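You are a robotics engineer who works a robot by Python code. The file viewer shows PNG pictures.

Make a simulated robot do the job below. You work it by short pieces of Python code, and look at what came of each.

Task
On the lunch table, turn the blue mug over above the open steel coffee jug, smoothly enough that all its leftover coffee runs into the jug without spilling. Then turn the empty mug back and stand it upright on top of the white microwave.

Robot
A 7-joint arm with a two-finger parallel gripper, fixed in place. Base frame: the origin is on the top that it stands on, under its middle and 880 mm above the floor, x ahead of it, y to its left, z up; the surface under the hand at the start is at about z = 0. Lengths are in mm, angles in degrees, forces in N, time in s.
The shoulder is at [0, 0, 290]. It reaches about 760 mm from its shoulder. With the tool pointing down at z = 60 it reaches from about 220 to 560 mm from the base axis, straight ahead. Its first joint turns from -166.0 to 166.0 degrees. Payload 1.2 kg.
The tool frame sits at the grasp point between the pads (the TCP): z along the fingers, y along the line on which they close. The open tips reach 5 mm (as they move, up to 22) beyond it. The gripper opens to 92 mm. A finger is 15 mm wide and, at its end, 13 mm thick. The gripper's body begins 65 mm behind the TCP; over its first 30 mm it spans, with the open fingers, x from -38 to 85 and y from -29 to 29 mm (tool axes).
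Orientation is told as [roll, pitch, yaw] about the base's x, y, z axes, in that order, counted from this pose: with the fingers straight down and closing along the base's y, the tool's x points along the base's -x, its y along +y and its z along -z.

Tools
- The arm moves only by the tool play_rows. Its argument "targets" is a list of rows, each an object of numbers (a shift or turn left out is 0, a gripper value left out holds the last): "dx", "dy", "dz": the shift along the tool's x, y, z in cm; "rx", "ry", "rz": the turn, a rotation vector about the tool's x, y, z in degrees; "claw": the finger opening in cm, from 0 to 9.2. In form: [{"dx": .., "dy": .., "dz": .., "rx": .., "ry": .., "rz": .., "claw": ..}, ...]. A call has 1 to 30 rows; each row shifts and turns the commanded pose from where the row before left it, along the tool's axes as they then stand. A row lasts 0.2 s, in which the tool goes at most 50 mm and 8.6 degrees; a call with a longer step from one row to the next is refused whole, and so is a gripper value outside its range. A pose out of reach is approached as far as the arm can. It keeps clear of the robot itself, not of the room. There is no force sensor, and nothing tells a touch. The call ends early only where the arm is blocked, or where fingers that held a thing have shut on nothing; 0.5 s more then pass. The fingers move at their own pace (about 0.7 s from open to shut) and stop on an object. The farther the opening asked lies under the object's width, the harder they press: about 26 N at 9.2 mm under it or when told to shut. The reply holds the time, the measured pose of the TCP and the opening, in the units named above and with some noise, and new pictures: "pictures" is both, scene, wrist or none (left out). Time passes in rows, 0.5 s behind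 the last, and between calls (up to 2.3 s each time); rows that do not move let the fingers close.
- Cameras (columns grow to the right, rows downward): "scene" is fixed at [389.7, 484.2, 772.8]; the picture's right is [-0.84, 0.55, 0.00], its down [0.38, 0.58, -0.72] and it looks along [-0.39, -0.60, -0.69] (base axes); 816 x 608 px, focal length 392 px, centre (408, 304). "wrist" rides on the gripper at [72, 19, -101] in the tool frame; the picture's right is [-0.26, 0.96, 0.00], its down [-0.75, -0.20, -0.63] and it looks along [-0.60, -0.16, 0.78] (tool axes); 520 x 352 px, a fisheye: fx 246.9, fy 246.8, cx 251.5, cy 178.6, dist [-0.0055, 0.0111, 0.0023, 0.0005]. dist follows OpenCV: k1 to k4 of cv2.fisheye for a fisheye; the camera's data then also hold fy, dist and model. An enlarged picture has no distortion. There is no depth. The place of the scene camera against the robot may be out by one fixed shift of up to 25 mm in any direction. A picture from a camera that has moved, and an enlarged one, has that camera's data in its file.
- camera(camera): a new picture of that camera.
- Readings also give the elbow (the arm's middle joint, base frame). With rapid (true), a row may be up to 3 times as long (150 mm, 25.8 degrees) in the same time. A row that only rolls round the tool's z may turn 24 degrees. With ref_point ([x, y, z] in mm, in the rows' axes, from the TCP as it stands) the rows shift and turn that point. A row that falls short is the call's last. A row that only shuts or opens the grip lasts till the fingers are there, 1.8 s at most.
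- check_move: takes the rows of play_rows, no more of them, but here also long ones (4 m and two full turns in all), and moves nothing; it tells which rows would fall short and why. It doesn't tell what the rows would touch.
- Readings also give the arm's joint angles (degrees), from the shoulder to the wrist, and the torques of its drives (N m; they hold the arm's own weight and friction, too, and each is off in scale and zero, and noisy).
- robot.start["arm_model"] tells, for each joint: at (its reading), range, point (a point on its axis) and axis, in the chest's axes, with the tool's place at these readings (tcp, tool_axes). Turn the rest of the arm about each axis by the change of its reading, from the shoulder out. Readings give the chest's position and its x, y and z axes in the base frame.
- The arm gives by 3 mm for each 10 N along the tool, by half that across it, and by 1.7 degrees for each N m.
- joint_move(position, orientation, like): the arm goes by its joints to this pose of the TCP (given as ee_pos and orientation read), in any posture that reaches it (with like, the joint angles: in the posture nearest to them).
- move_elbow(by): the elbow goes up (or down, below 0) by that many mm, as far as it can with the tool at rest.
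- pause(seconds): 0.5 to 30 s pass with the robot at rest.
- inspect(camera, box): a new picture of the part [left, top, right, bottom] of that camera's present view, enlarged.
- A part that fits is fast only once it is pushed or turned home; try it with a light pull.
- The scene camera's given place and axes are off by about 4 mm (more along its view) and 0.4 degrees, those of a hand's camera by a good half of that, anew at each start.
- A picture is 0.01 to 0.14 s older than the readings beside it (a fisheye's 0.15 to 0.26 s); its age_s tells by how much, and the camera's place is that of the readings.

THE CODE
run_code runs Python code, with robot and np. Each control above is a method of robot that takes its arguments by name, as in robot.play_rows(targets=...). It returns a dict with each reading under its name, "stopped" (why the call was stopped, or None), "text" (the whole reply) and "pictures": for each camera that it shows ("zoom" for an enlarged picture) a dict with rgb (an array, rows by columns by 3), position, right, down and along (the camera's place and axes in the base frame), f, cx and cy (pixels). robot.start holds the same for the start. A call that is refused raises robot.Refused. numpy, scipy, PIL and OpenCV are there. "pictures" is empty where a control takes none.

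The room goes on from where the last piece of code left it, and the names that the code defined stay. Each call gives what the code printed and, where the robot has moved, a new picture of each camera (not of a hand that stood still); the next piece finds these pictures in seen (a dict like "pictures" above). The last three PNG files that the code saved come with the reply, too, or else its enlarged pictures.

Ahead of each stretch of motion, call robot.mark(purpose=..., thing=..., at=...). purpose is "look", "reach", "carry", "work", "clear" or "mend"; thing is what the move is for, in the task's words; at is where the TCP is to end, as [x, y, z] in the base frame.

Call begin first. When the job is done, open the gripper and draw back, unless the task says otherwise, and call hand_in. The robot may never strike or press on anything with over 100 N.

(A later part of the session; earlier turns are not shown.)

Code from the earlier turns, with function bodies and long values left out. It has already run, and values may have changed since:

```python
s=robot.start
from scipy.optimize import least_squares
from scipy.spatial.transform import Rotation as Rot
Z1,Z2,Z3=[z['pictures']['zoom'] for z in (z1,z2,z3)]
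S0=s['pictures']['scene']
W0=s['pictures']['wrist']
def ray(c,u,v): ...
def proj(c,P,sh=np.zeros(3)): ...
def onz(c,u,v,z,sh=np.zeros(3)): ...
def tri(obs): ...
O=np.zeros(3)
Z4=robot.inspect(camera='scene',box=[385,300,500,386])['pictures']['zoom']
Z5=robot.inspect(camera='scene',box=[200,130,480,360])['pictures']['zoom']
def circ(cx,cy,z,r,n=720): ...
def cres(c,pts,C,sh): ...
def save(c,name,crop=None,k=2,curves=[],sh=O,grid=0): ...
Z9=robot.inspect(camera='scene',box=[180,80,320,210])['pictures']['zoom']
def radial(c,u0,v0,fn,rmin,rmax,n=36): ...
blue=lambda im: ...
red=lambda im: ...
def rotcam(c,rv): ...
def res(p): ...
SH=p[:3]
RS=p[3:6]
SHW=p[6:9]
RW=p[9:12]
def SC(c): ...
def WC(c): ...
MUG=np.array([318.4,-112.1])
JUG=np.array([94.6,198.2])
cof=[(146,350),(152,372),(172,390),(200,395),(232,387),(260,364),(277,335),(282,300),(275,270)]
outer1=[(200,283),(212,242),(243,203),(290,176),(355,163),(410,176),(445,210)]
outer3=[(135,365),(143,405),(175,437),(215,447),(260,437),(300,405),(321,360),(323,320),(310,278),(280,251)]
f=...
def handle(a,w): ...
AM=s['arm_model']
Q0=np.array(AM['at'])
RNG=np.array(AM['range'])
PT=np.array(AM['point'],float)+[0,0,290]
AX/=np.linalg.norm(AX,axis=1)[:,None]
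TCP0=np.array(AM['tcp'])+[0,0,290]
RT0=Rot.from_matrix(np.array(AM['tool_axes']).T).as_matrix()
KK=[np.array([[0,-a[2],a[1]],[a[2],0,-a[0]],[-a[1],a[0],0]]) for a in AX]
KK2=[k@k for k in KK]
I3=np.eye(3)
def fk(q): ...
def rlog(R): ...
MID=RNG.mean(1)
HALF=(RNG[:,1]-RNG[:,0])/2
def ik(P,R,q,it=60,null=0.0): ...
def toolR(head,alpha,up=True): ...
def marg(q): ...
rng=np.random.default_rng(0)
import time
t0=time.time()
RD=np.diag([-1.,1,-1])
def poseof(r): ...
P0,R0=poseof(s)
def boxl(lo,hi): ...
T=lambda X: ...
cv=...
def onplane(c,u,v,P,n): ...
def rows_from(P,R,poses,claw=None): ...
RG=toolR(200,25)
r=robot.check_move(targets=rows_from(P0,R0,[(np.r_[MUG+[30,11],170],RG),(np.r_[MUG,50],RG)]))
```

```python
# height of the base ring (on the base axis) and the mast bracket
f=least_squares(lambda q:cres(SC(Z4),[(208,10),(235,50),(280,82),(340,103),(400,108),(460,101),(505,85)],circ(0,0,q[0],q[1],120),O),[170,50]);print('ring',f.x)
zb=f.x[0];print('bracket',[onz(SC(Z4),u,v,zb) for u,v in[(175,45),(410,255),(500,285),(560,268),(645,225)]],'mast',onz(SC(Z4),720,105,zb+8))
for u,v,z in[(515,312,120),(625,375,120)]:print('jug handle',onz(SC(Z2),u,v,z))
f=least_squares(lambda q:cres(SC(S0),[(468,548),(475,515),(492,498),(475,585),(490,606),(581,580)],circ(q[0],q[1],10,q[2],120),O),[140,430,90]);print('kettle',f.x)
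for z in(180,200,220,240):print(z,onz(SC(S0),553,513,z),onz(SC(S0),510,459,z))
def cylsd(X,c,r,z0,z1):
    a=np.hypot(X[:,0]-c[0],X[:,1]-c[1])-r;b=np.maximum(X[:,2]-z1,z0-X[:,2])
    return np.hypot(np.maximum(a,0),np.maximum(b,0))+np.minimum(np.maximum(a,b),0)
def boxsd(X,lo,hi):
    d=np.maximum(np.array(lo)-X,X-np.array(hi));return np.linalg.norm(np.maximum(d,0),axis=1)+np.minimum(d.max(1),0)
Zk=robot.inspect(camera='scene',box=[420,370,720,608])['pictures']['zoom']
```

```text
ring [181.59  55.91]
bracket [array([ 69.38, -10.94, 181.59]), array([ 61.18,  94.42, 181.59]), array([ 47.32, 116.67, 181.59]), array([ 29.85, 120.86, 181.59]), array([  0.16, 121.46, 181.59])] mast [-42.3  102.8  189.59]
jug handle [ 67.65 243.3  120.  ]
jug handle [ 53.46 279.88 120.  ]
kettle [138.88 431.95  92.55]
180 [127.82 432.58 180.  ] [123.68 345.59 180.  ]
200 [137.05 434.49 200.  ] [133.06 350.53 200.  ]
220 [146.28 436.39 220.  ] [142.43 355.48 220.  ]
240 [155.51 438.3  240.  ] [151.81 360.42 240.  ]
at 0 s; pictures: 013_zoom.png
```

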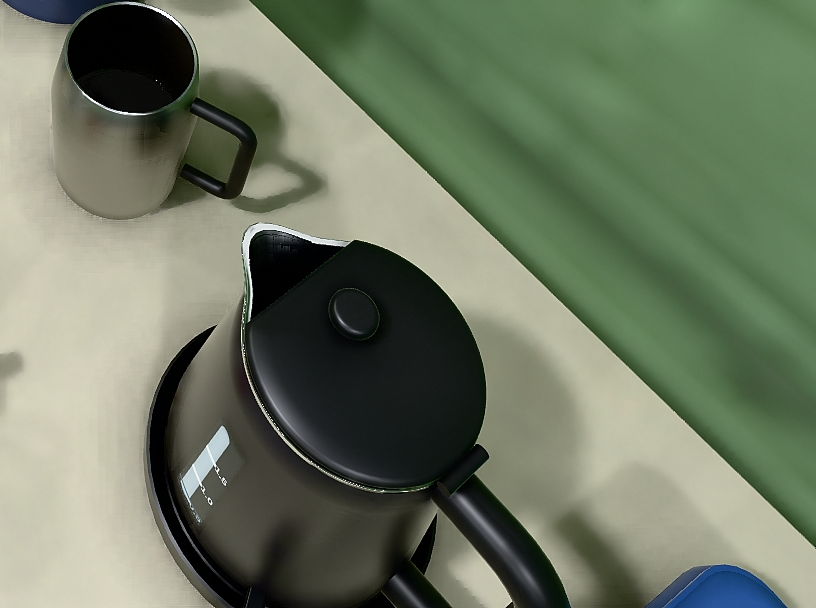

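```python
def gridbox(lo,hi,st=7):
    g=np.meshgrid(*[np.linspace(a,b,max(2,int(np.ceil((b-a)/st))+1)) for a,b in zip(lo,hi)],indexing='ij');X=np.stack([a.ravel() for a in g],1)
    k=(np.isclose(X,lo)|np.isclose(X,hi)).any(1);return np.c_[X[k],np.zeros(k.sum())]
def seg(a,b,r,n=6):return np.c_[np.linspace(a,b,n),np.full(n,r)]
def handpts(w):
    e=0 if w>88 else 6;h=w/2
    return {'fing':np.vstack([gridbox([-7.5,h,-30+e],[7.5,h+13,5+e]),gridbox([-7.5,-h-13,-30+e],[7.5,-h,5+e]),seg([0,h+7,-34+e],[0,20,-64],11),seg([0,-h-7,-34+e],[0,-20,-64],11)]),
     'body':np.vstack([gridbox([-17,-29,-96],[17,29,-66],10),gridbox([-39,-22,-103],[-15,22,-72],10),seg([0,0,-105],[0,0,-130],30,3),seg([0,0,-150],[0,0,-196],43,3)]),
     'cam':np.vstack([[[77,20,-108,22]],seg([25,8,-112],[65,17,-108],7),seg([76,20,-133],[25,5,-130],6)])}
t=np.linspace(0,2*np.pi,36,endpoint=False)
def mugpts(ha):
    X=np.vstack([np.c_[40*np.cos(t),40*np.sin(t),np.full(36,z),np.zeros(36)] for z in np.linspace(0,94,12)])
    u=np.linspace(-np.pi/2,np.pi/2,12);r=39+31*np.cos(u);a=np.radians(ha)
    return np.vstack([X,np.c_[r*np.cos(a),r*np.sin(a),50+29*np.sin(u),np.full(12,8)]])
OBS={'jug':lambda X:np.minimum(np.minimum(cylsd(X,JUG,48,0,149),cylsd(X,JUG,55,0,128)),cylsd(X,[56,270],25,0,130)),
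 'bracket':lambda X:np.minimum(boxsd(X,[-50,-40,155],[52,108,167])-16,cylsd(X,[0,0],62,0,345)),
 'mast':lambda X:cylsd(X,[-42,103],28,170,900),
 'kettle':lambda X:np.minimum(cylsd(X,[139,432],85,0,230),cylsd(X,[133,365],18,150,210)),
 'mugs':lambda X:np.minimum(np.minimum(cylsd(X,[300,117],41,0,95),cylsd(X,[355,256],41,0,95)),np.minimum(cylsd(X,[268,163],22,0,85),cylsd(X,[302,270],22,0,85))),
 'mw':lambda X:np.minimum(np.minimum(boxsd(X,[-82,-635,0],[274,-170,264]),boxsd(X,[270,-250,40],[305,-198,200])),boxsd(X,[270,-318,35],[321,-300,225])),
 'table':lambda X:X[:,2]}
def clear(P,R,G=None,w=80,q=None,skip=()):
    parts={k:(v[:,:3]@R.T+P,v[:,3]) for k,v in HP[w].items()}
    if G is not None:parts['mug']=((MP[:,:3]@G[1].T+G[0])@R.T+P,MP[:,3])
    if q is not None:
        ps=fk(q)[2];A=np.vstack([seg(ps[1]*0.6+ps[3]*0.4,ps[3],50,7),seg(ps[3],ps[4],45,8),seg(ps[4],ps[5],43,3)]);parts['arm']=(A[:,:3],A[:,3])
    return {(a,b):(f(X)-r).min() for a,(X,r) in parts.items() for b,f in OBS.items() if (a,b) not in skip and (a,b)!=('arm','bracket')}
HP={80:handpts(80),92:handpts(92)};MP=mugpts(157.5-200)
Rz=lambda a:Rot.from_euler('z',a,degrees=True).as_matrix();Ry=lambda a:Rot.from_euler('y',a,degrees=True).as_matrix()
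def grasp(al,zg=50,beyond=2):
    R=toolR(0,al);P=np.array([beyond,0,zg]);return (-R.T@P,R.T)   # mug frame (x = heading) in the tool frame
def tool_from_mug(Pm,Rm,G):
    R=Rm@G[1].T;return Pm-R@G[0],R
def pourpose(th,dirn,phi,fwd,side,z,G):
    Rm=Rz(dirn)@Ry(th)@Rz(-phi);lip=Rz(phi)@np.array([38,0,94]);L=np.r_[JUG,z]+Rz(dirn)@np.array([fwd,side,0])
    return tool_from_mug(L-Rm@lip,Rm,G)
from scipy.interpolate import PchipInterpolator as PC
zl=PC([0,20,40,60,75,90,120,165,180],[258,250,226,196,185,178,178,192,195]);fw=PC([0,40,60,100,130,165,180],[-8,-10,-12,-12,-8,0,0])
for al in(20,25):
 G=grasp(al)
 for phi in(60,75,90):
  for d0,d1 in((235,235),(250,250),(265,265),(240,265),(280,280)):
    q=np.array([-15,50,10,100,0,100,20.]);worst={};mq=99;me=0;qs=[]
    for th in(0,20,40,50,60,70,80,90,105,120,135,150,165):
        P,R=pourpose(th,d0+(d1-d0)*th/165,phi,fw(th),0,zl(th),G);q,e=ik(P,R,q,30,0.1);mq=min(mq,marg(q));me=max(me,e);qs.append(q)
        for k,v in clear(P,R,G,q=q).items():
            if v<worst.get(k,(99,))[0]:worst[k]=(v,th)
    w=sorted(worst.items(),key=lambda a:a[1][0])[:5]
    print(al,phi,d0,d1,'marg',round(mq),'err',round(me,1),qs[0].round(0),qs[-1].round(0),' '.join(f'{a}-{b}:{v:.0f}@{th}' for (a,b),(v,th) in w))
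```

```text
20 60 235 235 marg 0 err 54.3 [ 13.  75.  81. 108.  29.  76.  51.] [  74.  105.   67.  147.    6.   38. -104.] arm-mw:-110@165 cam-bracket:-13@150 fing-jug:11@70 mug-jug:12@20 mug-kettle:29@60
20 60 250 250 marg 0 err 5.2 [ -0.  68.  71. 102.  26.  87.  42.] [ 61.  92.  64. 147.  -8.  44. -98.] arm-mw:-56@165 fing-jug:11@70 mug-jug:12@20 cam-bracket:18@150 mug-kettle:21@50
20 60 265 265 marg 9 err 0.0 [-14.  61.  59.  97.  19.  97.  35.] [ 40.  75.  50. 137. -37.  57. -88.] fing-jug:11@70 mug-jug:12@20 mug-kettle:20@50 arm-mw:21@165 body-kettle:35@0
20 60 240 265 marg 7 err 0.0 [  9.  73.  78. 106.  28.  80.  48.] [ 46.  82.  58. 137. -25.  57. -89.] arm-mw:-10@165 fing-jug:11@70 mug-jug:12@20 mug-kettle:22@50 mug-bracket:35@165
20 60 280 280 marg 11 err 0.0 [-29.  56.  46.  94.  10. 104.  31.] [ 28.  75.  49. 126. -50.  68. -73.] body-kettle:2@0 fing-jug:11@70 mug-jug:12@20 arm-kettle:15@0 mug-kettle:26@60
20 75 235 235 marg 0 err 7.6 [ 24.  82.  87. 118.  27.  63.  63.] [ 64. 102.  65. 147.  -0.  43. -98.] arm-mw:-94@165 cam-bracket:3@150 fing-jug:7@60 mug-jug:12@20 mug-kettle:29@60
20 75 250 250 marg 8 err 0.0 [ 12.  76.  82. 110.  28.  74.  53.] [ 45.  84.  55. 138. -27.  56. -89.] arm-mw:-17@165 fing-jug:7@60 mug-jug:12@20 mug-kettle:21@50 cam-bracket:33@150
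20 75 265 265 marg 18 err 0.0 [ -0.  69.  73. 104.  26.  85.  44.] [ 34.  83.  55. 128. -37.  68. -77.] arm-mw:3@165 fing-jug:7@60 mug-jug:12@20 mug-kettle:20@50 mug-bracket:35@165
20 75 240 265 marg 15 err 0.0 [ 20.  80.  86. 115.  27.  67.  60.] [ 36.  86.  58. 129. -31.  68. -78.] arm-mw:-12@165 fing-jug:7@60 mug-jug:12@20 mug-kettle:22@50 mug-bracket:35@165
20 75 280 280 marg 21 err 0.0 [-13.  62.  62.  99.  20.  94.  37.] [ 25.  88.  58. 119. -48.  80. -59.] fing-jug:7@60 mug-jug:12@20 arm-mw:26@165 mug-kettle:26@60 body-kettle:30@0
20 90 235 235 marg 8 err 0.0 [ 33.  85.  90. 128.  23.  48.  72.] [ 41.  83.  49. 139. -33.  55. -90.] arm-mw:-18@135 fing-jug:7@80 mug-jug:12@20 cam-bracket:18@150 mug-kettle:24@40
20 90 250 250 marg 17 err 0.0 [ 23.  82.  88. 119.  26.  61.  65.] [ 32.  84.  52. 130. -41.  67. -76.] arm-mw:-2@150 fing-jug:7@80 mug-jug:12@20 mug-kettle:21@50 cam-jug:29@165
20 90 265 265 marg 26 err 0.0 [ 12.  77.  83. 112.  27.  72.  56.] [ 25.  90.  57. 120. -48.  78. -59.] fing-jug:7@80 mug-jug:12@20 mug-kettle:20@50 arm-mw:22@165 arm-mugs:23@165
20 90 240 265 marg 21 err 0.0 [ 30.  84.  89. 125.  24.  53.  70.] [ 25.  90.  58. 121. -46.  79. -60.] fing-jug:7@80 mug-jug:12@20 arm-mw:14@135 mug-kettle:22@50 arm-mugs:24@165
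20 90 280 280 marg 14 err 0.0 [  0.  70.  75. 106.  25.  83.  47.] [ 19. 104.  69. 112. -49.  92. -38.] fing-jug:7@80 arm-mugs:10@165 mug-jug:12@20 mug-kettle:26@60 cam-jug:29@165
25 60 235 235 marg 0 err 55.4 [ 13.  70.  80. 110.  26.  75.  52.] [  76.  110.   63.  147.    7.   39. -108.] arm-mw:-134@165 cam-bracket:-21@150 fing-jug:10@70 mug-jug:12@20 body-bracket:25@165
25 60 250 250 marg 0 err 7.4 [ -0.  64.  70. 103.  23.  85.  43.] [  61.   95.   59.  147.  -10.   44. -100.] arm-mw:-69@165 cam-bracket:10@150 fing-jug:10@70 mug-jug:12@20 mug-kettle:21@50
25 60 265 265 marg 8 err 0.0 [-14.  57.  58.  99.  17.  94.  36.] [ 40.  79.  48. 137. -39.  57. -88.] arm-mw:4@165 fing-jug:10@70 mug-jug:12@20 mug-kettle:20@50 mug-bracket:35@165
25 60 240 265 marg 5 err 0.0 [  8.  68.  77. 107.  25.  78.  49.] [ 45.  85.  55. 137. -28.  57. -89.] arm-mw:-26@165 fing-jug:10@70 mug-jug:12@20 mug-kettle:22@50 cam-bracket:35@150
25 60 280 280 marg 15 err 0.0 [-29.  52.  45.  96.   8. 100.  30.] [ 29.  80.  48. 126. -51.  68. -73.] fing-jug:10@70 mug-jug:12@20 body-kettle:13@0 mug-kettle:26@60 arm-mw:27@165
25 75 235 235 marg 0 err 10.6 [ 23.  76.  87. 119.  25.  61.  64.] [  65.  105.   61.  147.   -0.   43. -100.] arm-mw:-115@165 cam-bracket:-5@150 fing-jug:7@60 mug-jug:12@20 mug-kettle:29@60
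25 75 250 250 marg 7 err 0.0 [ 12.  71.  81. 111.  26.  72.  54.] [ 44.  87.  51. 138. -30.  56. -90.] arm-mw:-31@165 fing-jug:7@60 mug-jug:12@20 mug-kettle:21@50 cam-bracket:24@150
25 75 265 265 marg 16 err 0.0 [ -0.  65.  72. 105.  23.  83.  46.] [ 34.  86.  53. 129. -40.  68. -75.] arm-mw:-11@165 fing-jug:7@60 mug-jug:12@20 mug-kettle:20@50 cam-jug:31@165
25 75 240 265 marg 13 err 0.0 [ 20.  75.  85. 116.  25.  65.  61.] [ 36.  89.  56. 129. -34.  68. -77.] arm-mw:-26@165 fing-jug:7@60 mug-jug:12@20 mug-kettle:22@50 cam-jug:31@165
25 75 280 280 marg 23 err 0.0 [-13.  58.  61. 101.  17.  92.  38.] [ 25.  92.  57. 119. -50.  79. -57.] fing-jug:7@60 mug-jug:12@20 arm-mugs:17@165 arm-mw:19@165 mug-kettle:26@60
25 90 235 235 marg 6 err 0.0 [ 33.  80.  90. 128.  23.  47.  74.] [ 41.  87.  46. 139. -36.  55. -90.] arm-mw:-33@135 fing-jug:7@80 cam-bracket:8@135 mug-jug:12@20 cam-jug:22@165
25 90 250 250 marg 15 err 0.0 [ 22.  77.  87. 120.  24.  59.  66.] [ 33.  88.  49. 130. -43.  66. -76.] arm-mw:-17@150 fing-jug:7@80 mug-jug:12@20 mug-kettle:21@50 cam-jug:22@165
25 90 265 265 marg 23 err 0.0 [ 12.  72.  82. 113.  24.  70.  57.] [ 26.  93.  55. 121. -51.  77. -57.] arm-mugs:7@165 fing-jug:7@80 mug-jug:12@20 arm-mw:14@150 mug-kettle:20@50
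25 90 240 265 marg 17 err 0.0 [ 29.  79.  89. 126.  23.  51.  71.] [ 26.  94.  56. 121. -48.  78. -58.] arm-mw:-0@120 fing-jug:7@80 arm-mugs:8@165 mug-jug:12@20 mug-kettle:22@50
25 90 280 280 marg 10 err 0.0 [  0.  66.  74. 108.  22.  80.  48.] [ 21. 108.  68. 112. -53.  91. -33.] arm-mugs:-7@165 fing-jug:7@80 mug-jug:12@20 cam-jug:22@165 mug-kettle:26@60
at 0 s; pictures: none, as the robot has not moved
```

```python
SHO=np.array([0,0,290.])
def swivel(q):
    ps=fk(q)[2];n=ps[5]-SHO;n/=np.linalg.norm(n);u=np.array([0,0,1.])-n*n[2];u/=np.linalg.norm(u);l=np.cross(u,n);e=ps[3]-SHO
    return np.degrees(np.arctan2(e@l,e@u))
def iks(P,R,sw,q):
    def f(q):
        p,r,_,_=fk(q);return np.r_[(P-p),200*rlog(R@r.T),3*(swivel(q)-sw)]
    o=least_squares(f,q,method='lm',xtol=1e-4,ftol=1e-4);return o.x,np.linalg.norm(o.fun)
def pourpose2(th,dirn,phi,G,side=0):return pourpose(th,dirn,phi,fw(th),side,zl(th),G)
t0=time.time()
for al in(22,):
 G=grasp(al)
 for phi,d in((45,235),(45,250),(60,250),(60,265),(75,250),(75,265),(90,250),(90,265),(-60,120),(-60,135),(-75,105),(-75,120),(-45,135)):
    print('al',al,'phi',phi,'dir',d);qc=np.array([-15,50,10,100,0,100,20.])
    for th in(0,45,90,120,140,160):
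        P,R=pourpose2(th,d,phi,G);qc,e=iks(P,R,0,qc);out=[]
        for sw in(30,15,0,-15,-30,-45,-60):
            q,e=iks(P,R,sw,qc);out.append(round(marg(q)))
        c=clear(P,R,G,q=qc);c.pop(('fing','jug'));c.pop(('mug','jug'));k=min(c,key=c.get)
        print('   ',th,qc.round(0),out,k,round(c[k]))
print(time.time()-t0)
```

```text
.] [-115, -118, -118, -133, -150, -165, -165] ('cam', 'bracket') -9
    160 [   9.   81.   41.  177.  108.  210. -323.] [-149, -152, -151, -148, -143, -152, -152] ('cam', 'bracket') -34
al 22 phi 45 dir 250
    0 [-48.  50.  13.  90.  67. 116. -42.] [-17, -9, -1, 7, 14, 18, -63] ('arm', 'mast') 31
    45 [ -44.   43.   14.   99.  132.  127. -132.] [-27, -32, -48, -65, -84, -104, -123] ('mug', 'kettle') 22
    90 [ -31.   34.   15.  136.  139.  175. -191.] [-62, -61, -60, -68, -80, -92, -104] ('arm', 'mast') 43
    120 [ -16.   39.   23.  156.  125.  196. -236.] [-75, -78, -81, -84, -86, -87, -90] ('cam', 'bracket') 39
    140 [  -5.   50.   27.  163.  114.  195. -269.] [-97, -98, -97, -96, -93, -92, -94] ('cam', 'bracket') 8
    160 [   3.   65.   26.  162.  110.  182. -296.] [-123, -124, -124, -123, -120, -117, -114] ('cam', 'bracket') -3
al 22 phi 60 dir 250
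    0 [-42.  50.  15.  94.  88. 122. -58.] [-23, -15, -7, -14, -25, -54, 29] ('arm', 'mast') 40
    45 [ -37.   44.   15.  105.  125.  137. -128.] [-36, -29, -41, -56, -72, -89, -106] ('mug', 'kettle') 22
    90 [ -26.   41.   16.  132.  128.  170. -189.] [-59, -57, -55, -57, -70, -82, -94] ('mug', 'kettle') 44
    120 [ -16.   45.   20.  146.  117.  179. -229.] [-63, -63, -64, -64, -65, -72, -84] ('cam', 'bracket') 42
    140 [  -9.   53.   21.  150.  110.  175. -256.] [-83, -84, -84, -83, -82, -82, -80] ('cam', 'bracket') 19
    160 [  -4.   61.   21.  149.  105.  165. -277.] [-105, -105, -105, -105, -105, -104, -103] ('cam', 'bracket') 15
al 22 phi 60 dir 265
    0 [-49.  50.  14.  91.  72. 117. -46.] [-18, -10, -2, 6, 14, 20, -58] ('arm', 'mast') 29
    45 [ -44.   46.   15.   98.  118.  128. -126.] [-29, -21, -34, -51, -70, -92, -114] ('mug', 'kettle') 21
    90 [ -32.   43.   15.  122.  125.  156. -187.] [-49, -45, -41, -55, -68, -82, -95] ('mug', 'kettle') 46
    120 [ -21.   46.   17.  134.  115.  163. -222.] [-52, -50, -50, -50, -59, -72, -84] ('mug', 'kettle') 61
    140 [ -15.   51.   18.  137.  107.  160. -243.] [-72, -71, -71, -71, -72, -73, -77] ('cam', 'bracket') 48
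    160 [ -11.   57.   18.  136.   99.  153. -260.] [-89, -89, -88, -88, -89, -90, -92] ('mug', 'bracket') 40
al 22 phi 75 dir 250
    0 [-36.  50.  16. 102. 104. 131. -71.] [-31, -23, -20, -34, -51, -73, -98] ('arm', 'mast') 48
    45 [ -32.   46.   15.  112.  119.  148. -128.] [-45, -39, -35, -50, -64, -79, -94] ('mug', 'kettle') 22
    90 [ -24.   49.   17.  129.  116.  166. -186.] [-58, -54, -51, -49, -59, -72, -85] ('mug', 'kettle') 44
    120 [ -17.   52.   18.  136.  107.  167. -220.] [-55, -54, -52, -50, -51, -65, -77] ('cam', 'bracket') 45
    140 [ -14.   56.   18.  138.  101.  162. -242.] [-71, -70, -70, -70, -71, -71, -73] ('cam', 'bracket') 31
    160 [ -12.   60.   18.  138.   96.  154. -261.] [-90, -89, -89, -89, -89, -90, -91] ('cam', 'bracket') 31
al 22 phi 75 dir 265
    0 [-43.  50.  15.  96.  92. 123. -61.] [-24, -16, -8, -19, -33, -64, 31] ('arm', 'mast') 38
    45 [ -39.   48.   15.  104.  113.  138. -123.] [-37, -30, -29, -44, -60, -78, -97] ('mug', 'kettle') 21
    90 [ -30.   50.   16.  119.  112.  153. -179.] [-48, -43, -38, -42, -56, -71, -85] ('mug', 'kettle') 46
    120 [ -24.   52.   16.  125.  102.  154. -210.] [-47, -43, -39, -38, -47, -62, -76] ('body', 'jug') 52
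    140 [ -20.   55.   16.  127.   95.  150. -228.] [-59, -57, -56, -56, -57, -60, -69] ('cam', 'jug') 50
    160 [ -18.   58.   16.  127.   87.  144. -243.] [-76, -73, -71, -71, -71, -73, -77] ('cam', 'jug') 40
al 22 phi 90 dir 250
    0 [-31.  48.  15. 112. 115. 143. -80.] [-40, -34, -31, -45, -61, -77, -93] ('mug', 'kettle') 49
    45 [ -28.   50.   16.  120.  114.  159. -130.] [-54, -49, -44, -45, -58, -72, -86] ('mug', 'kettle') 22
    90 [ -23.   56.   16.  126.  104.  165. -181.] [-57, -53, -50, -46, -48, -62, -75] ('body', 'jug') 39
    120 [ -21.   59.   16.  128.   94.  159. -210.] [-51, -48, -44, -41, -40, -54, -68] ('body', 'jug') 39
    140 [ -19.   60.   16.  129.   89.  153. -228.] [-59, -57, -56, -55, -56, -58, -63] ('cam', 'jug') 41
    160 [ -19.   61.   16.  128.   84.  146. -244.] [-77, -74, -72, -72, -72, -74, -77] ('cam', 'jug') 30
al 22 phi 90 dir 265
    0 [-38.  49.  15. 104. 107. 133. -73.] [-32, -25, -23, -37, -54, -74, -96] ('arm', 'mast') 45
    45 [ -34.   51.   15.  110.  109.  148. -124.] [-45, -39, -33, -39, -54, -70, -86] ('mug', 'kettle') 21
    90 [ -29.   57.   15.  116.   99.  154. -171.] [-49, -44, -39, -33, -44, -58, -73] ('body', 'jug') 39
    120 [ -27.   58.   15.  118.   88.  150. -197.] [-44, -40, -35, -30, -32, -47, -63] ('body', 'jug') 39
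    140 [ -26.   59.   14.  119.   80.  145. -212.] [-48, -44, -40, -38, -38, -40, -55] ('cam', 'jug') 41
    160 [ -25.   59.   14.  119.   72.  139. -227.] [-64, -59, -55, -52, -50, -50, -54] ('cam', 'jug') 30
al 22 phi -60 dir 120
    0 [-26.  47.  16. 112. 109. 120. -84.] [-17, -11, -25, -41, -62, -89, -117] ('mug', 'bracket') 27
    45 [-36.  45.  13. 106. 136. 104. -69.] [-16, -31, -52, -87, -125, -152, -169] ('mug', 'bracket') 36
    90 [-52.  54.   8.  95. 155.  86. -47.] [10, -135, -71, -49, -47, -49, -53] ('arm', 'kettle') 11
    120 [-61.  64.   3.  80. 172.  66. -41.] [-105, -97, -88, -82, -77, -76, -75] ('arm', 'kettle') -44
    140 [-65.  72.   1.  68. 178.  51. -31.] [-99, -96, -94, -91, -89, -88, -87] ('arm', 'kettle') -74
    160 [-67.  81.  -1.  57. 182.  37. -20.] [-98, -98, -98, -98, -98, -97, -97] ('arm', 'kettle') -86
al 22 phi -60 dir 135
    0 [-33.  47.  15. 104.  87. 112. -65.] [-10, -4, -3, -11, -19, -15, -27] ('mug', 'bracket') 39
    45 [-42.  48.  14.  98. 133.  94. -69.] [-9, -19, -49, -7, -24, -33, -40] ('arm', 'mast') 38
    90 [-57.  52.  14.  95. 130.  79. -20.] [17, -62, -46, -45, -49, -53, -58] ('arm', 'kettle') 10
    120 [-67.  63.   8.  82. 156.  64. -23.] [-88, -78, -72, -70, -70, -71, -74] ('arm', 'kettle') -38
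    140 [-71.  71.   5.  72. 166.  52. -18.] [-88, -85, -82, -81, -81, -82, -84] ('arm', 'kettle') -73
    160 [-74.  79.   3.  62. 174.  40. -10.] [-90, -90, -90, -90, -91, -92, -93] ('arm', 'kettle') -105
al 22 phi -75 dir 105
    0 [-26.  47.  16. 115. 114. 121. -90.] [-17, -15, -30, -46, -66, -90, -113] ('mug', 'bracket') 15
    45 [-33.  46.  16. 111. 113. 107. -44.] [-4, -14, -29, -54, -101, 10, -14] ('mug', 'bracket') 14
    90 [-44.  44.   9. 109.  44. 106.  63.] [0, 5, 9, 12, 12, -4, -25] ('mug', 'bracket') 6
    120 [-50.  49.   5. 103.  26. 118. 105.] [-9, -6, -3, 0, 1, 2, -19] ('mug', 'bracket') 11
    140 [-52.  54.   5.  99.  26. 127. 122.] [-18, -15, -12, -9, -6, -3, -20] ('arm', 'kettle') 18
    160 [-53.  59.   6.  95.  30. 135. 138.] [-27, -24, -20, -16, -12, -7, -24] ('arm', 'kettle') -1
al 22 phi -75 dir 120
    0 [-33.  47.  15. 107.  95. 112. -72.] [-10, -3, -11, -23, -48, 25, -12] ('mug', 'bracket') 27
    45 [-40.  41.  13. 108.  68.  99.  -4.] [3, 8, 16, 18, -48, -45, -48] ('mug', 'bracket') 26
    90 [-52.  43.  -1. 107.  -5. 106.  99.] [5, 8, 9, 7, 4, -1, -15] ('mug', 'bracket') 21
    120 [-57.  49.   0. 101.   2. 118. 122.] [-5, -4, -3, -4, -4, -6, -23] ('body', 'kettle') -4
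    140 [-59.  54.   2.  97.   9. 127. 135.] [-14, -13, -12, -11, -10, -12, -29] ('body', 'kettle') -24
    160 [-61.  59.   3.  94.  16. 134. 148.] [-23, -21, -19, -17, -14, -20, -36] ('arm', 'kettle') -36
al 22 phi -45 dir 135
    0 [-26.  47.  16. 108. 104. 119. -78.] [-17, -11, -20, -35, -56, -87, -120] ('mug', 'bracket') 39
    45 [-38.  43.   8. 104. 156. 107. -95.] [-31, -49, -72, -100, -127, -149, -166] ('arm', 'mast') 42
    90 [ -62.   44.  -13.  103.  223.  105. -133.] [-71, -107, -139, -160, -175, -187, -198] ('arm', 'mast') 12
    120 [ -74.   42.  -14.  104.  289.  111. -171.] [-225, -206, -205, -208, -213, -220, -227] ('arm', 'mast') -6
    140 [ -79.   47.   -9.  101.  316.  119. -178.] [-244, -235, -232, -233, -236, -240, -245] ('arm', 'mast') -15
    160 [ -81.   54.   -5.   96.  334.  129. -176.] [-252, -250, -250, -251, -254, -258, -262] ('arm', 'kettle') -52
5.804673910140991
at 0 s; pictures: none, as the robot has not moved
```

```python
def family(P,R,q):
    q,e=ik(P,R,q,60,0.1)
    if e>1:return []
    out=[q]
    for sg in(1,-1):
        qq=q.copy();prev=None
        for k in range(60):
            p_,r_,ps,ax=fk(qq);J=np.vstack([np.cross(ax,p_-ps).T/250,ax.T]);n=np.linalg.svd(J)[2][-1]
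            n=n*sg if prev is None else n*np.sign(n@prev);prev=n
            q2=qq+5*n
            if marg(q2)<0:break
            qq,e=ik(P,R,q2,6);out.append(qq)
    return out
def upright(x,y,z,head,G):return tool_from_mug(np.array([x,y,z],float),Rz(head),G)
for al in(22,):
 G=grasp(al)
 for phi,d in((60,265),(60,275),(75,265),(75,275),(90,250),(90,265)):
    print('al',al,'phi',phi,'dir',d);qc=np.array([0,65,70,105,20,85,45.])
    for th in(0,60,90,130,160):
        P,R=pourpose2(th,d,phi,G);F=family(P,R,qc);qc=F[0];sw=[swivel(q) for q in F];qh=F[int(np.argmax(sw))]
        cs=[clear(P,R,G,q=q) for q in F[::2]]
        print('   ',th,'swivel',round(min(sw)),round(max(sw)),qh.round(0),fk(qh)[2][3].round(0),'worst mw',round(min(c['arm','mw'] for c in cs)),'mugs',round(min(c['arm','mugs'] for c in cs)),round(max(c['arm','mugs'] for c in cs)))
    poses=[upright(MUG[0]+20,MUG[1]+7,100,200,G),upright(*MUG,0,200,G),upright(*MUG,100,200,G),upright(260,40,160,200,G)]+[pourpose2(th,d,phi,G) for th in(0,20,40,60,80,100,120,140,150,160)]
    print(robot.check_move(targets=rows_from(P0,R0,poses))['text'])
```

```text
al 22 phi 60 dir 265
    0 swivel -89 -6 [-44.  50.  21.  91.  73. 114. -41.] [166. 176. 453.] worst mw 154 mugs 111 163
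    60 swivel -102 3 [-48.  38. -19. 111. -83.  47.  31.] [142. 143. 501.] worst mw 119 mugs 137 192
    90 swivel -125 3 [-41.  36. -22. 125. -84.  38.  -7.] [153. 116. 509.] worst mw 35 mugs 86 170
    130 swivel -117 -11 [-10.  43.  -2. 137. -83.  40. -53.] [216.  36. 482.] worst mw -60 mugs 122 122
    160 swivel -110 -23 [  7.  57.   9. 137. -83.  51. -80.] [259. -29. 421.] worst mw -90 mugs 78 78
every row is in reach
al 22 phi 60 dir 275
    0 swivel -81 0 [-54.  49.  12.  91.  60. 114. -38.] [134. 197. 458.] worst mw 164 mugs 127 174
    60 swivel -94 -1 [-47.  39. -13. 107. -83.  54.  31.] [145. 148. 495.] worst mw 134 mugs 155 194
    90 swivel -119 -2 [-38.  37. -13. 120. -82.  44.  -6.] [160. 116. 504.] worst mw 65 mugs 98 174
    130 swivel -117 -14 [-10.  45.   3. 130. -84.  47. -47.] [222.  43. 474.] worst mw -33 mugs 120 120
    160 swivel -112 -30 [  8.  60.  18. 129. -83.  57. -70.] [265. -30. 409.] worst mw -64 mugs 69 69
every row is in reach
al 22 phi 75 dir 265
    0 swivel -75 -35 [-19.  56.  29.  98. -83.  77. 115.] [237.  98. 430.] worst mw 143 mugs 133 154
    60 swivel -117 -9 [-30.  44.  -2. 113. -82.  47.  35.] [192. 111. 479.] worst mw 78 mugs 91 154
    90 swivel -119 -13 [-20.  45.   2. 121. -82.  42.  -0.] [213.  80. 472.] worst mw 21 mugs 95 126
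    130 swivel -112 -23 [ -3.  54.  13. 127. -83.  48. -40.] [252.  19. 435.] worst mw -35 mugs 84 87
    160 swivel -109 -37 [ 10.  66.  23. 127. -82.  60. -64.] [274. -36. 383.] worst mw -54 mugs 50 54
every row is in reach
al 22 phi 75 dir 275
    0 swivel -52 -49 [-16.  66.  70.  94.  82.  90. -14.] [251. 102. 398.] worst mw 160 mugs 123 161
    60 swivel -108 -12 [-32.  46.   2. 108. -84.  53.  37.] [194. 125. 469.] worst mw 114 mugs 104 152
    90 swivel -120 -17 [-21.  48.   8. 116. -81.  49.   4.] [219.  87. 462.] worst mw 54 mugs 85 130
    130 swivel -113 -30 [ -3.  58.  20. 121. -84.  55. -32.] [260.  24. 421.] worst mw -4 mugs 76 87
    160 swivel -110 -47 [ 11.  71.  33. 120. -82.  67. -51.] [281. -36. 358.] worst mw -24 mugs 31 54
every row is in reach
al 22 phi 90 dir 250
    0 swivel -117 -9 [-25.  42.  -1. 116. -82.  49.  98.] [198.  90. 485.] worst mw 45 mugs 101 151
    60 swivel -115 -11 [-18.  48.  -1. 124. -83.  33.  30.] [224.  74. 461.] worst mw -6 mugs 106 106
    90 swivel -111 -19 [ -8.  55.   7. 127. -83.  35.  -2.] [251.  40. 433.] worst mw -29 mugs 78 78
    130 swivel -109 -32 [  5.  64.  18. 129. -82.  47. -40.] [273. -13. 391.] worst mw -49 mugs 51 52
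    160 swivel -110 -40 [ 11.  70.  24. 129. -81.  59. -65.] [279. -42. 362.] worst mw -55 mugs 38 39
every row is in reach
al 22 phi 90 dir 265
    0 swivel -103 -18 [-24.  47.  10. 108. -82.  60. 104.] [210.  98. 467.] worst mw 105 mugs 129 154
    60 swivel -116 -17 [-20.  52.   8. 115. -82.  44.  37.] [230.  86. 447.] worst mw 43 mugs 83 110
    90 swivel -113 -27 [ -9.  58.  16. 118. -81.  46.   7.] [257.  50. 418.] worst mw 16 mugs 71 79
    130 swivel -111 -42 [  4.  69.  28. 119. -82.  57. -25.] [281.  -4. 368.] worst mw -6 mugs 33 52
    160 swivel -109 -55 [ 11.  78.  37. 119. -83.  70. -44.] [287. -39. 325.] worst mw -12 mugs 11 38
every row is in reach
at 0 s; pictures: scene, wrist
```

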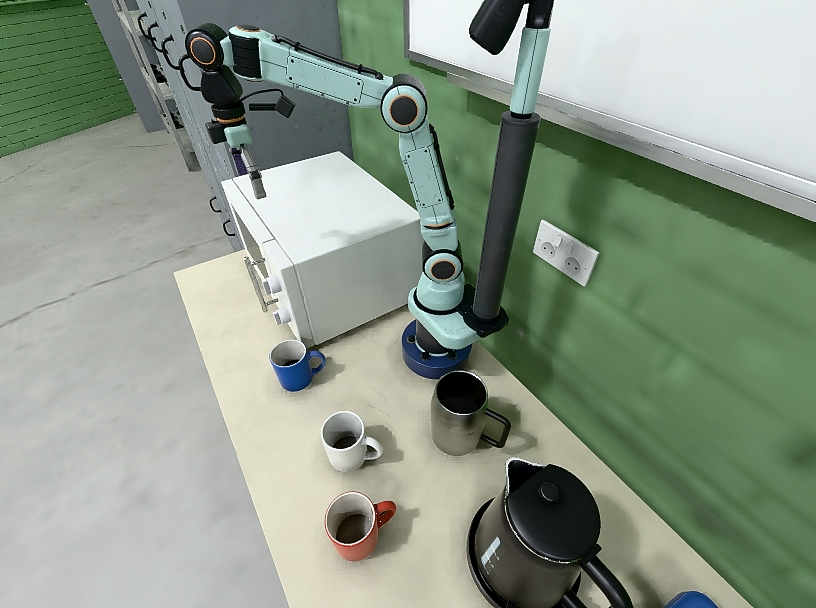

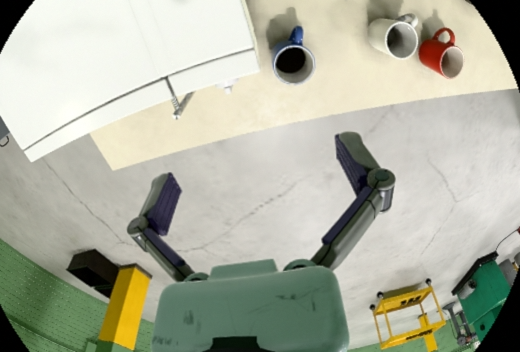

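```python
from scipy.interpolate import CubicSpline
from scipy.special import comb
AL=22;G=grasp(AL,50,3)
def bez(C,u):
    C=np.array(C,float);n=len(C)-1;return sum(comb(n,i)*u**i*(1-u)**(n-i)*C[i] for i in range(n+1))
def ease(n,a=0.3,b=None):
    b=a if b is None else b
    x=(np.arange(n)+.5)/n;v=np.minimum(1,np.minimum(x/a,(1-x)/b));v=np.sin(v*np.pi/2)**1.5;return np.cumsum(v)/v.sum()
def simulate(poses,q,G=None,w=80,null=0,show=True,skip=()):
    worst={};qs=[]
    for i,(P,R) in enumerate(poses):
        q,e=ik(P,R,q,30,null);qs.append(q)
        if show:print(i,P.round(0),q.round(0),'e',round(e,1),'sw',round(swivel(q)))
        for k,v in clear(P,R,G,w,q,skip).items():
            if v<worst.get(k,(999,))[0]:worst[k]=(v,i)
    print(' '.join(f'{a}-{b}:{v:.0f}@{i}' for (a,b),(v,i) in sorted(worst.items(),key=lambda a:a[1][0])[:8]));return qs
def steps(rows):return max(np.linalg.norm([r['dx'],r['dy'],r['dz']])*10 for r in rows),max(np.linalg.norm([r['rx'],r['ry'],r['rz']]) for r in rows)
PRE=np.r_[MUG+[14,5],125]
app=[(bez([P0,[335,-125,400],[345,-100,240],PRE],u),toolR(180+20*u,90+(AL-90)*u)) for u in ease(14)]
qs=simulate(app,Q0,w=92);rows=rows_from(P0,R0,app);print(steps(rows))
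for place in((160,-280,240),(170,-270,255),(150,-300,270)):
    poses=app[3::5]+[upright(*MUG,0,200,G),upright(290,-70,90,198,G),upright(220,100,160,192,G)]+[pourpose2(th,265,70,G) for th in(0,50,100,165,100,50,0)]+[upright(190,150,165,200,G),upright(180,20,180,225,G),upright(180,-70,280,place[2],G),upright(place[0],place[1],295,place[2],G),upright(place[0],place[1],263,place[2],G)]
    print(place,robot.check_move(targets=rows_from(P0,R0,poses))['text'])
```

```text
0 [ 279. -181.  449.] [ 34.   8.   1.  72.  -2. 100. -31.] e 0.0 sw 0
1 [ 285. -175.  443.] [ 29.  10.  -3.  72.  -6. 101. -27.] e 0.0 sw 0
2 [ 296. -164.  429.] [ 23.  13.  -7.  71. -12. 103. -21.] e 0.0 sw 1
3 [ 307. -151.  406.] [ 17.  18. -11.  70. -16. 105. -16.] e 0.0 sw 2
4 [ 318. -139.  378.] [ 12.  23. -14.  70. -20. 106. -12.] e 0.0 sw 4
5 [ 325. -129.  346.] [  8.  28. -17.  71. -23. 106. -10.] e 0.0 sw 6
6 [ 331. -121.  312.] [  4.  34. -20.  71. -25. 106.  -8.] e 0.0 sw 8
7 [ 335. -114.  276.] [  1.  41. -22.  71. -27. 106.  -6.] e 0.0 sw 10
8 [ 337. -110.  239.] [ -1.  48. -24.  70. -28. 107.  -6.] e 0.0 sw 13
9 [ 337. -107.  201.] [ -3.  56. -25.  68. -29. 107.  -5.] e 0.1 sw 15
10 [ 336. -106.  167.] [ -4.  64. -26.  64. -29. 109.  -5.] e 0.0 sw 16
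11 [ 334. -106.  141.] [ -4.  70. -26.  61. -29. 110.  -5.] e 0.0 sw 17
12 [ 333. -107.  128.] [ -4.  73. -26.  59. -29. 111.  -5.] e 0.0 sw 18
13 [ 332. -107.  125.] [ -4.  74. -26.  58. -29. 112.  -5.] e 0.0 sw 18
fing-mw:52@9 arm-mast:58@0 body-table:116@13 fing-table:116@13 body-mw:118@8 fing-mugs:124@13 cam-mw:127@10 arm-mw:130@13
(np.float64(37.49525582137341), np.float64(6.8956292059571025))
(160, -280, 240) every row is in reach
(170, -270, 255) every row is in reach
(150, -300, 270) would fall short: row 16, 17, 18 (row 16: the arm would meet the robot's body; short by 124.0 mm and 41.0 degrees; no clear posture reaches the last pose from here; it does with the tool turned by [-11.0, 4.0, -10.0] degrees about the base axes)
at 0 s; pictures: scene, wrist
```

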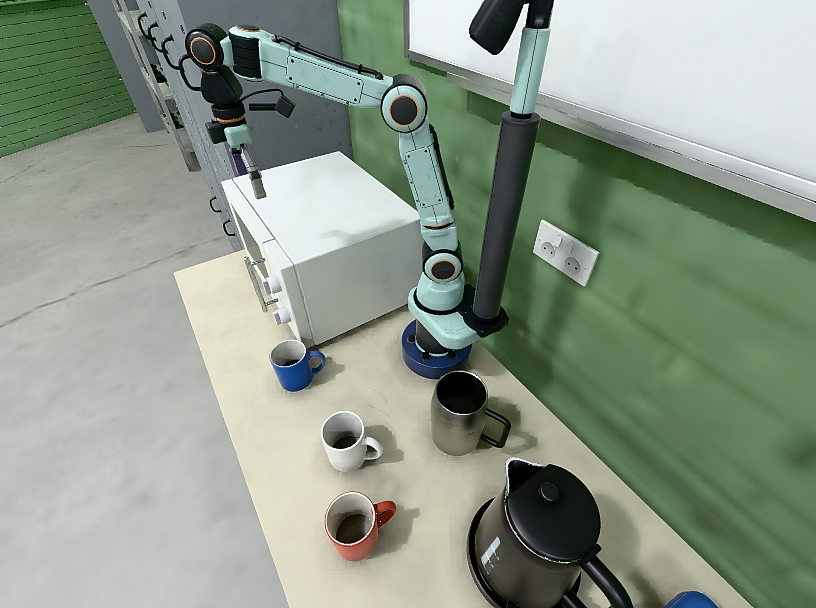

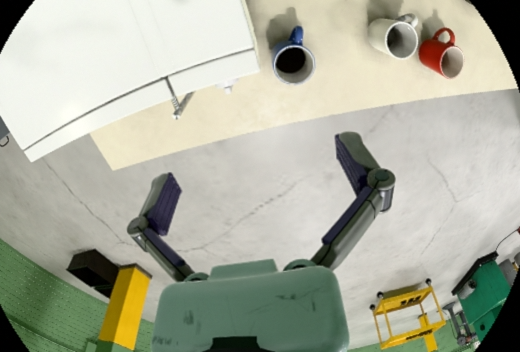

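```python
AL=24;G=grasp(AL,50,3)
app=[(bez([P0,[335,-125,400],[345,-100,240],PRE],u),toolR(180+20*u,90+(AL-90)*u)) for u in ease(14)]
CP,CR=P0.copy(),R0.copy();LOG=[]
def play(poses,claws=None):
    global CP,CR,last
    rows=rows_from(CP,CR,poses)
    for i,c in (claws or {}).items():rows[i]['claw']=c
    ck=robot.check_move(targets=rows)['text']
    if not ck.startswith('every row'):print('NOT PLAYED',ck);return None
    last=robot.play_rows(targets=rows);CP,CR=poses[-1];LOG.append((poses,last))
    P,R=poseof(last);print(last['text']);print('stopped',last['stopped'],'err',P-CP,np.degrees(rlog(R@CR.T)),'swivel',swivel(last['joint angles']));return last
robot.mark(purpose='reach',thing='blue mug',at=[315.6,-113.1,50])
play(app)
A1=robot.inspect(camera='wrist',box=[150,80,350,280])['pictures']['zoom']
A2=robot.inspect(camera='scene',box=[200,280,360,400])['pictures']['zoom']
```

```text
time: 3.3
ee_pos: [335.0, -107.2, 124.9]
orientation: [-0.3, 65.9, 19.4]
grip_width: 92.1
joint angles: [-4.8, 73.0, -27.0, 59.6, -27.2, 109.3, -7.3]
joint torques: [0.45, -8.8, -1.56, -2.39, 0.11, 0.72, -0.03]
elbow: [285.6, 8.4, 349.7]
joints allow a turn about the tool's z of: [260.0, -180.0]
chest position: [0.8, 1.4, 290.5]
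chest axes: [[1.0, 0.0, 0.0], [0.0, 1.0, 0.0], [0.0, 0.0, 1.0]]
stopped None err [ 2.6 -0.1 -0.1] [-0.08 -0.14 -0.33] swivel 18.984814069282002
at 3 s; pictures: scene, wrist, 027_zoom.png, 028_zoom.png
```

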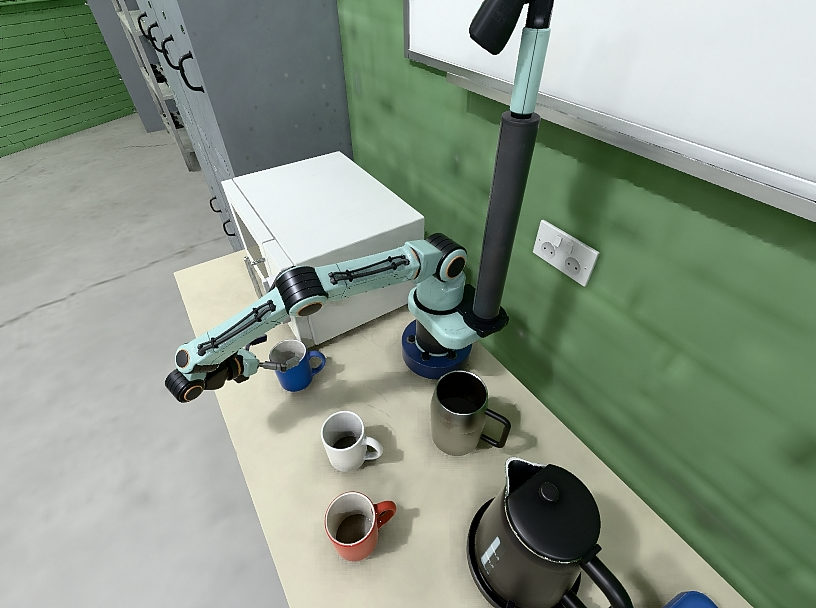

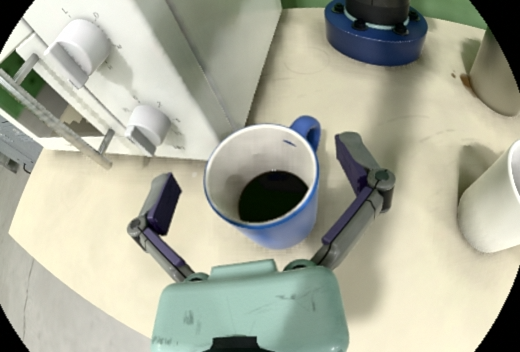

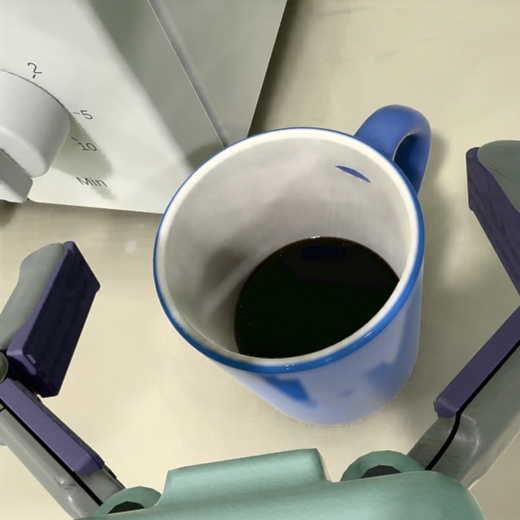

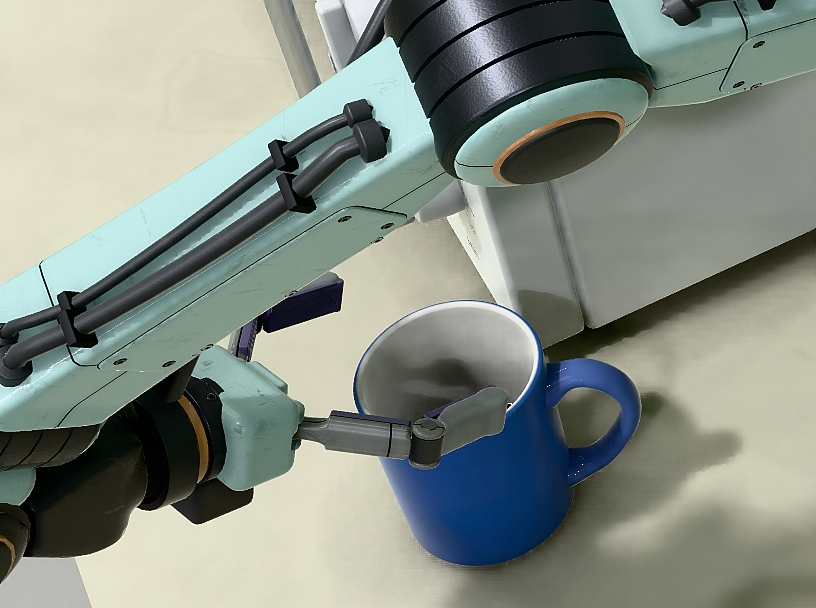

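```python
b=radial(A1,288,248,blue,108,160,48)
outerA=[(153,262),(160,225),(185,180),(230,145),(270,130),(310,127),(350,135),(156,285),(175,322),(205,351)]
for fix in(0,1):
    f=least_squares(lambda q:np.r_[cres(A1,b,circ(q[0],q[1],q[2],q[3],120),O),cres(A1,outerA,circ(q[0],q[1],q[2]-1.5,q[3]+1.8,120),O),(q[2]-93.9)*10 if fix else (q[3]-37.86)*10],[318,-112,94,38],loss='soft_l1');print(f.x,np.abs(f.fun).mean())
Pm,Rm=poseof(last);T=lambda X:np.atleast_2d(X)@Rm.T+Pm
fg=[T(boxl([-7.5,46,-30],[7.5,59,5])),T(boxl([-7.5,-59,-30],[7.5,-46,5]))]
save(A1,'a.png',k=2,curves=[circ(*MUG,93,39.5),circ(*MUG,2,38.5),circ(*MUG,27.5,34.5),handle(157.5,7),handle(157.5,-7)]+fg)
save(SC(A2),'b.png',k=1,curves=fg)
A3=robot.inspect(camera='wrist',box=[310,0,520,150])['pictures']['zoom']
save(A3,'c.png',k=2,curves=[circ(*JUG,148.3,46.2),circ(*JUG,2,50.3),circ(0,0,0,84.9),circ(0,0,42.4,84)])
```

```text
[ 317.6  -116.19   88.86   37.86] 0.16612210326556626
[ 320.07 -114.48   93.9    36.49] 0.1674217155539036
at 3 s; pictures: a.png, b.png, c.png
```

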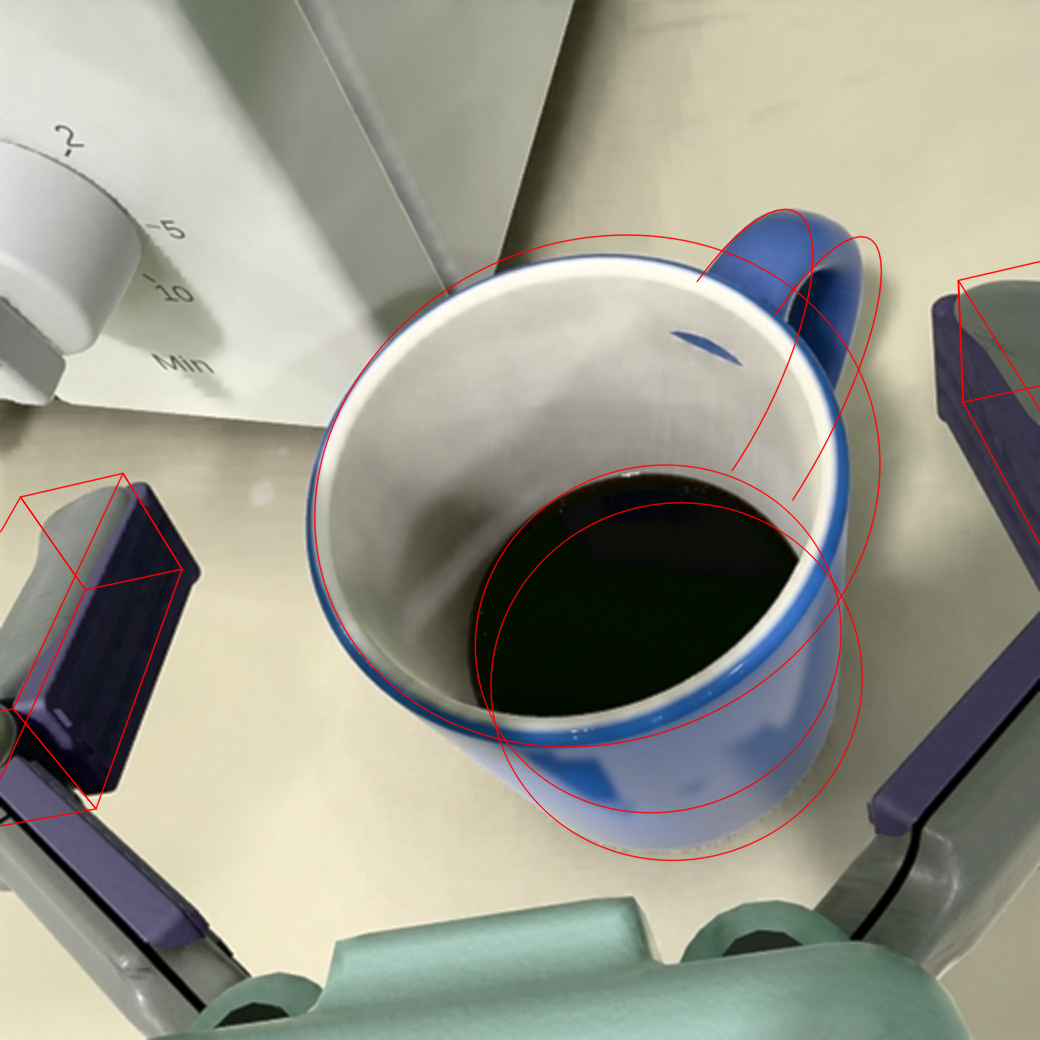

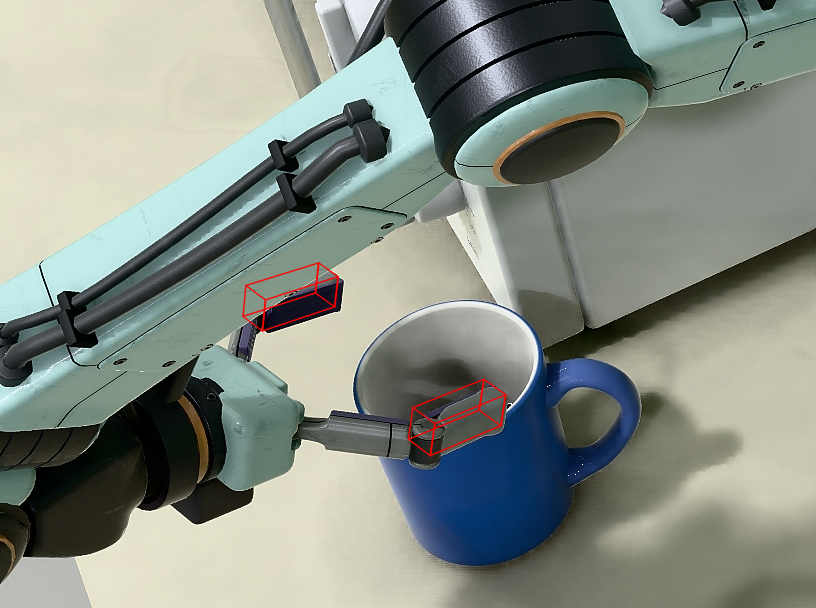

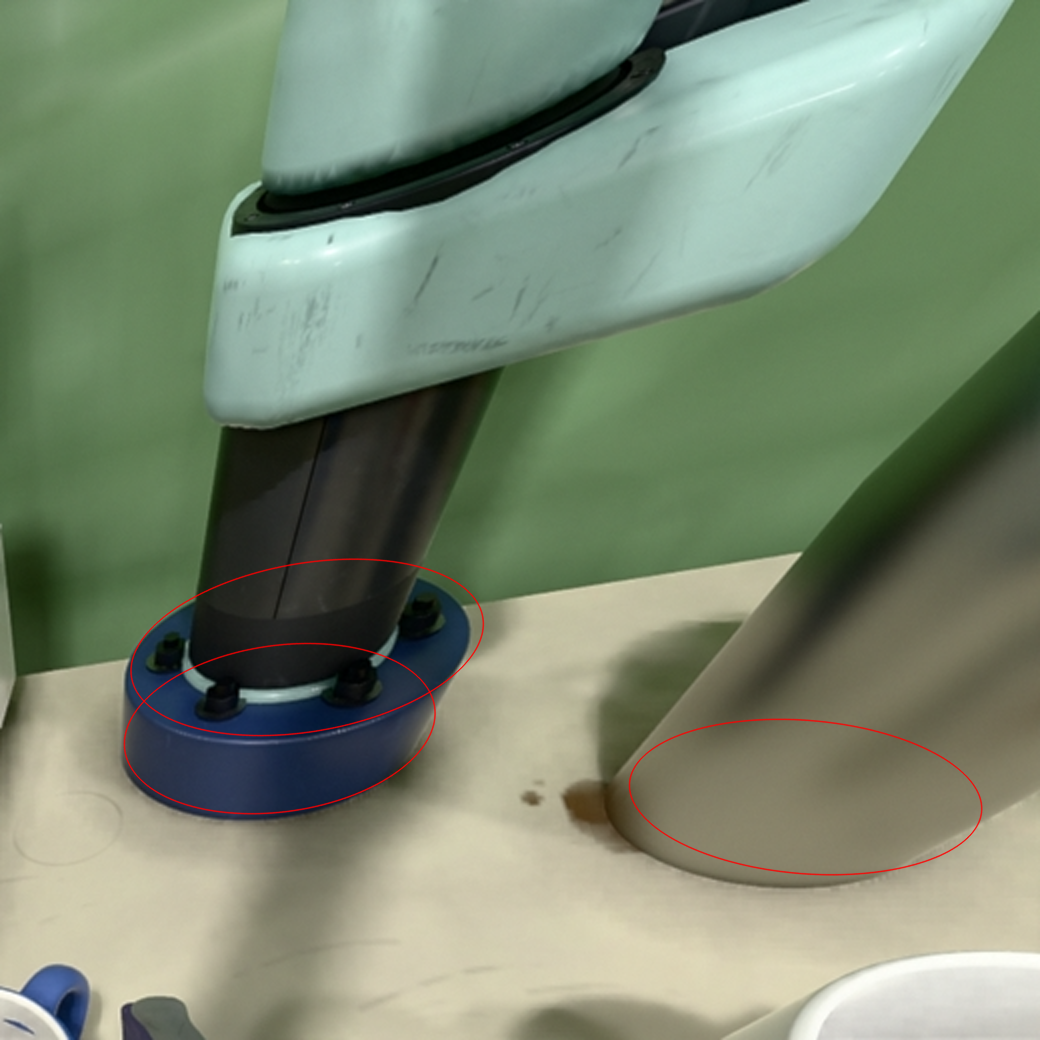

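```python
print(A1['position'],A3['position'],seen['wrist']['position'],T([72,19,-101]))
MUG=np.array([319.2,-115.1])
CP=CP+np.array([2.2,0,0])   # offset between my count of the commanded pose and the readings
PG,RG=upright(*MUG,0,200,G)
down=[(bez([CP,np.r_[PG[:2]+[13,4.7],100],np.r_[PG[:2]+[11,4],62],PG],u),RG) for u in ease(7,0.35)]
simulate(down,last['joint angles'],w=92)
robot.mark(purpose='reach',thing='blue mug',at=[float(a) for a in PG])
play(down+[down[-1],down[-1]],{8:0.0})
B1=robot.inspect(camera='wrist',box=[110,30,420,340])['pictures']['zoom']
B2=robot.inspect(camera='scene',box=[200,300,360,420])['pictures']['zoom']
```

```text
[386.1 -69.  228.6] [386.1 -69.  228.6] [386.1 -69.  228.6] [[387.66 -67.95 231.82]]
0 [ 334. -108.  122.] [ -5.  73. -27.  59. -27. 109.  -7.] e 0.0 sw 19
1 [ 332. -109.  110.] [ -5.  75. -27.  59. -27. 108.  -7.] e 0.0 sw 19
2 [ 329. -111.   92.] [ -4.  77. -27.  58. -27. 106.  -7.] e 0.0 sw 20
3 [ 326. -112.   74.] [ -4.  80. -27.  58. -27. 105.  -7.] e 0.0 sw 20
4 [ 322. -114.   59.] [ -4.  81. -27.  57. -27. 103.  -6.] e 0.0 sw 20
5 [ 318. -116.   51.] [ -4.  82. -28.  58. -27. 101.  -6.] e 0.0 sw 21
6 [ 316. -116.   50.] [ -4.  82. -28.  58. -28. 101.  -6.] e 0.0 sw 21
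fing-mw:34@6 fing-table:41@6 body-table:44@6 arm-table:87@6 body-mw:102@6 arm-mast:107@0 cam-table:111@6 cam-mw:116@6
time: 6.2
ee_pos: [314.1, -115.0, 50.7]
orientation: [-0.3, 66.0, 19.6]
grip_width: 77.3
joint angles: [-4.3, 81.9, -28.0, 59.3, -27.3, 100.5, -6.2]
joint torques: [-0.07, -8.75, -1.82, -1.96, -0.01, 0.66, 0.0]
elbow: [292.5, 10.0, 304.9]
joints allow a turn about the tool's z of: [270.0, -200.0]
chest position: [0.8, 1.4, 290.5]
chest axes: [[1.0, 0.0, 0.0], [0.0, 1.0, 0.0], [0.0, 0.0, 1.0]]
stopped None err [-2.28  1.13  0.7 ] [-0.11 -0.04 -0.13] swivel 21.563605251958208
at 6 s; pictures: scene, wrist, 033_zoom.png, 034_zoom.png
```

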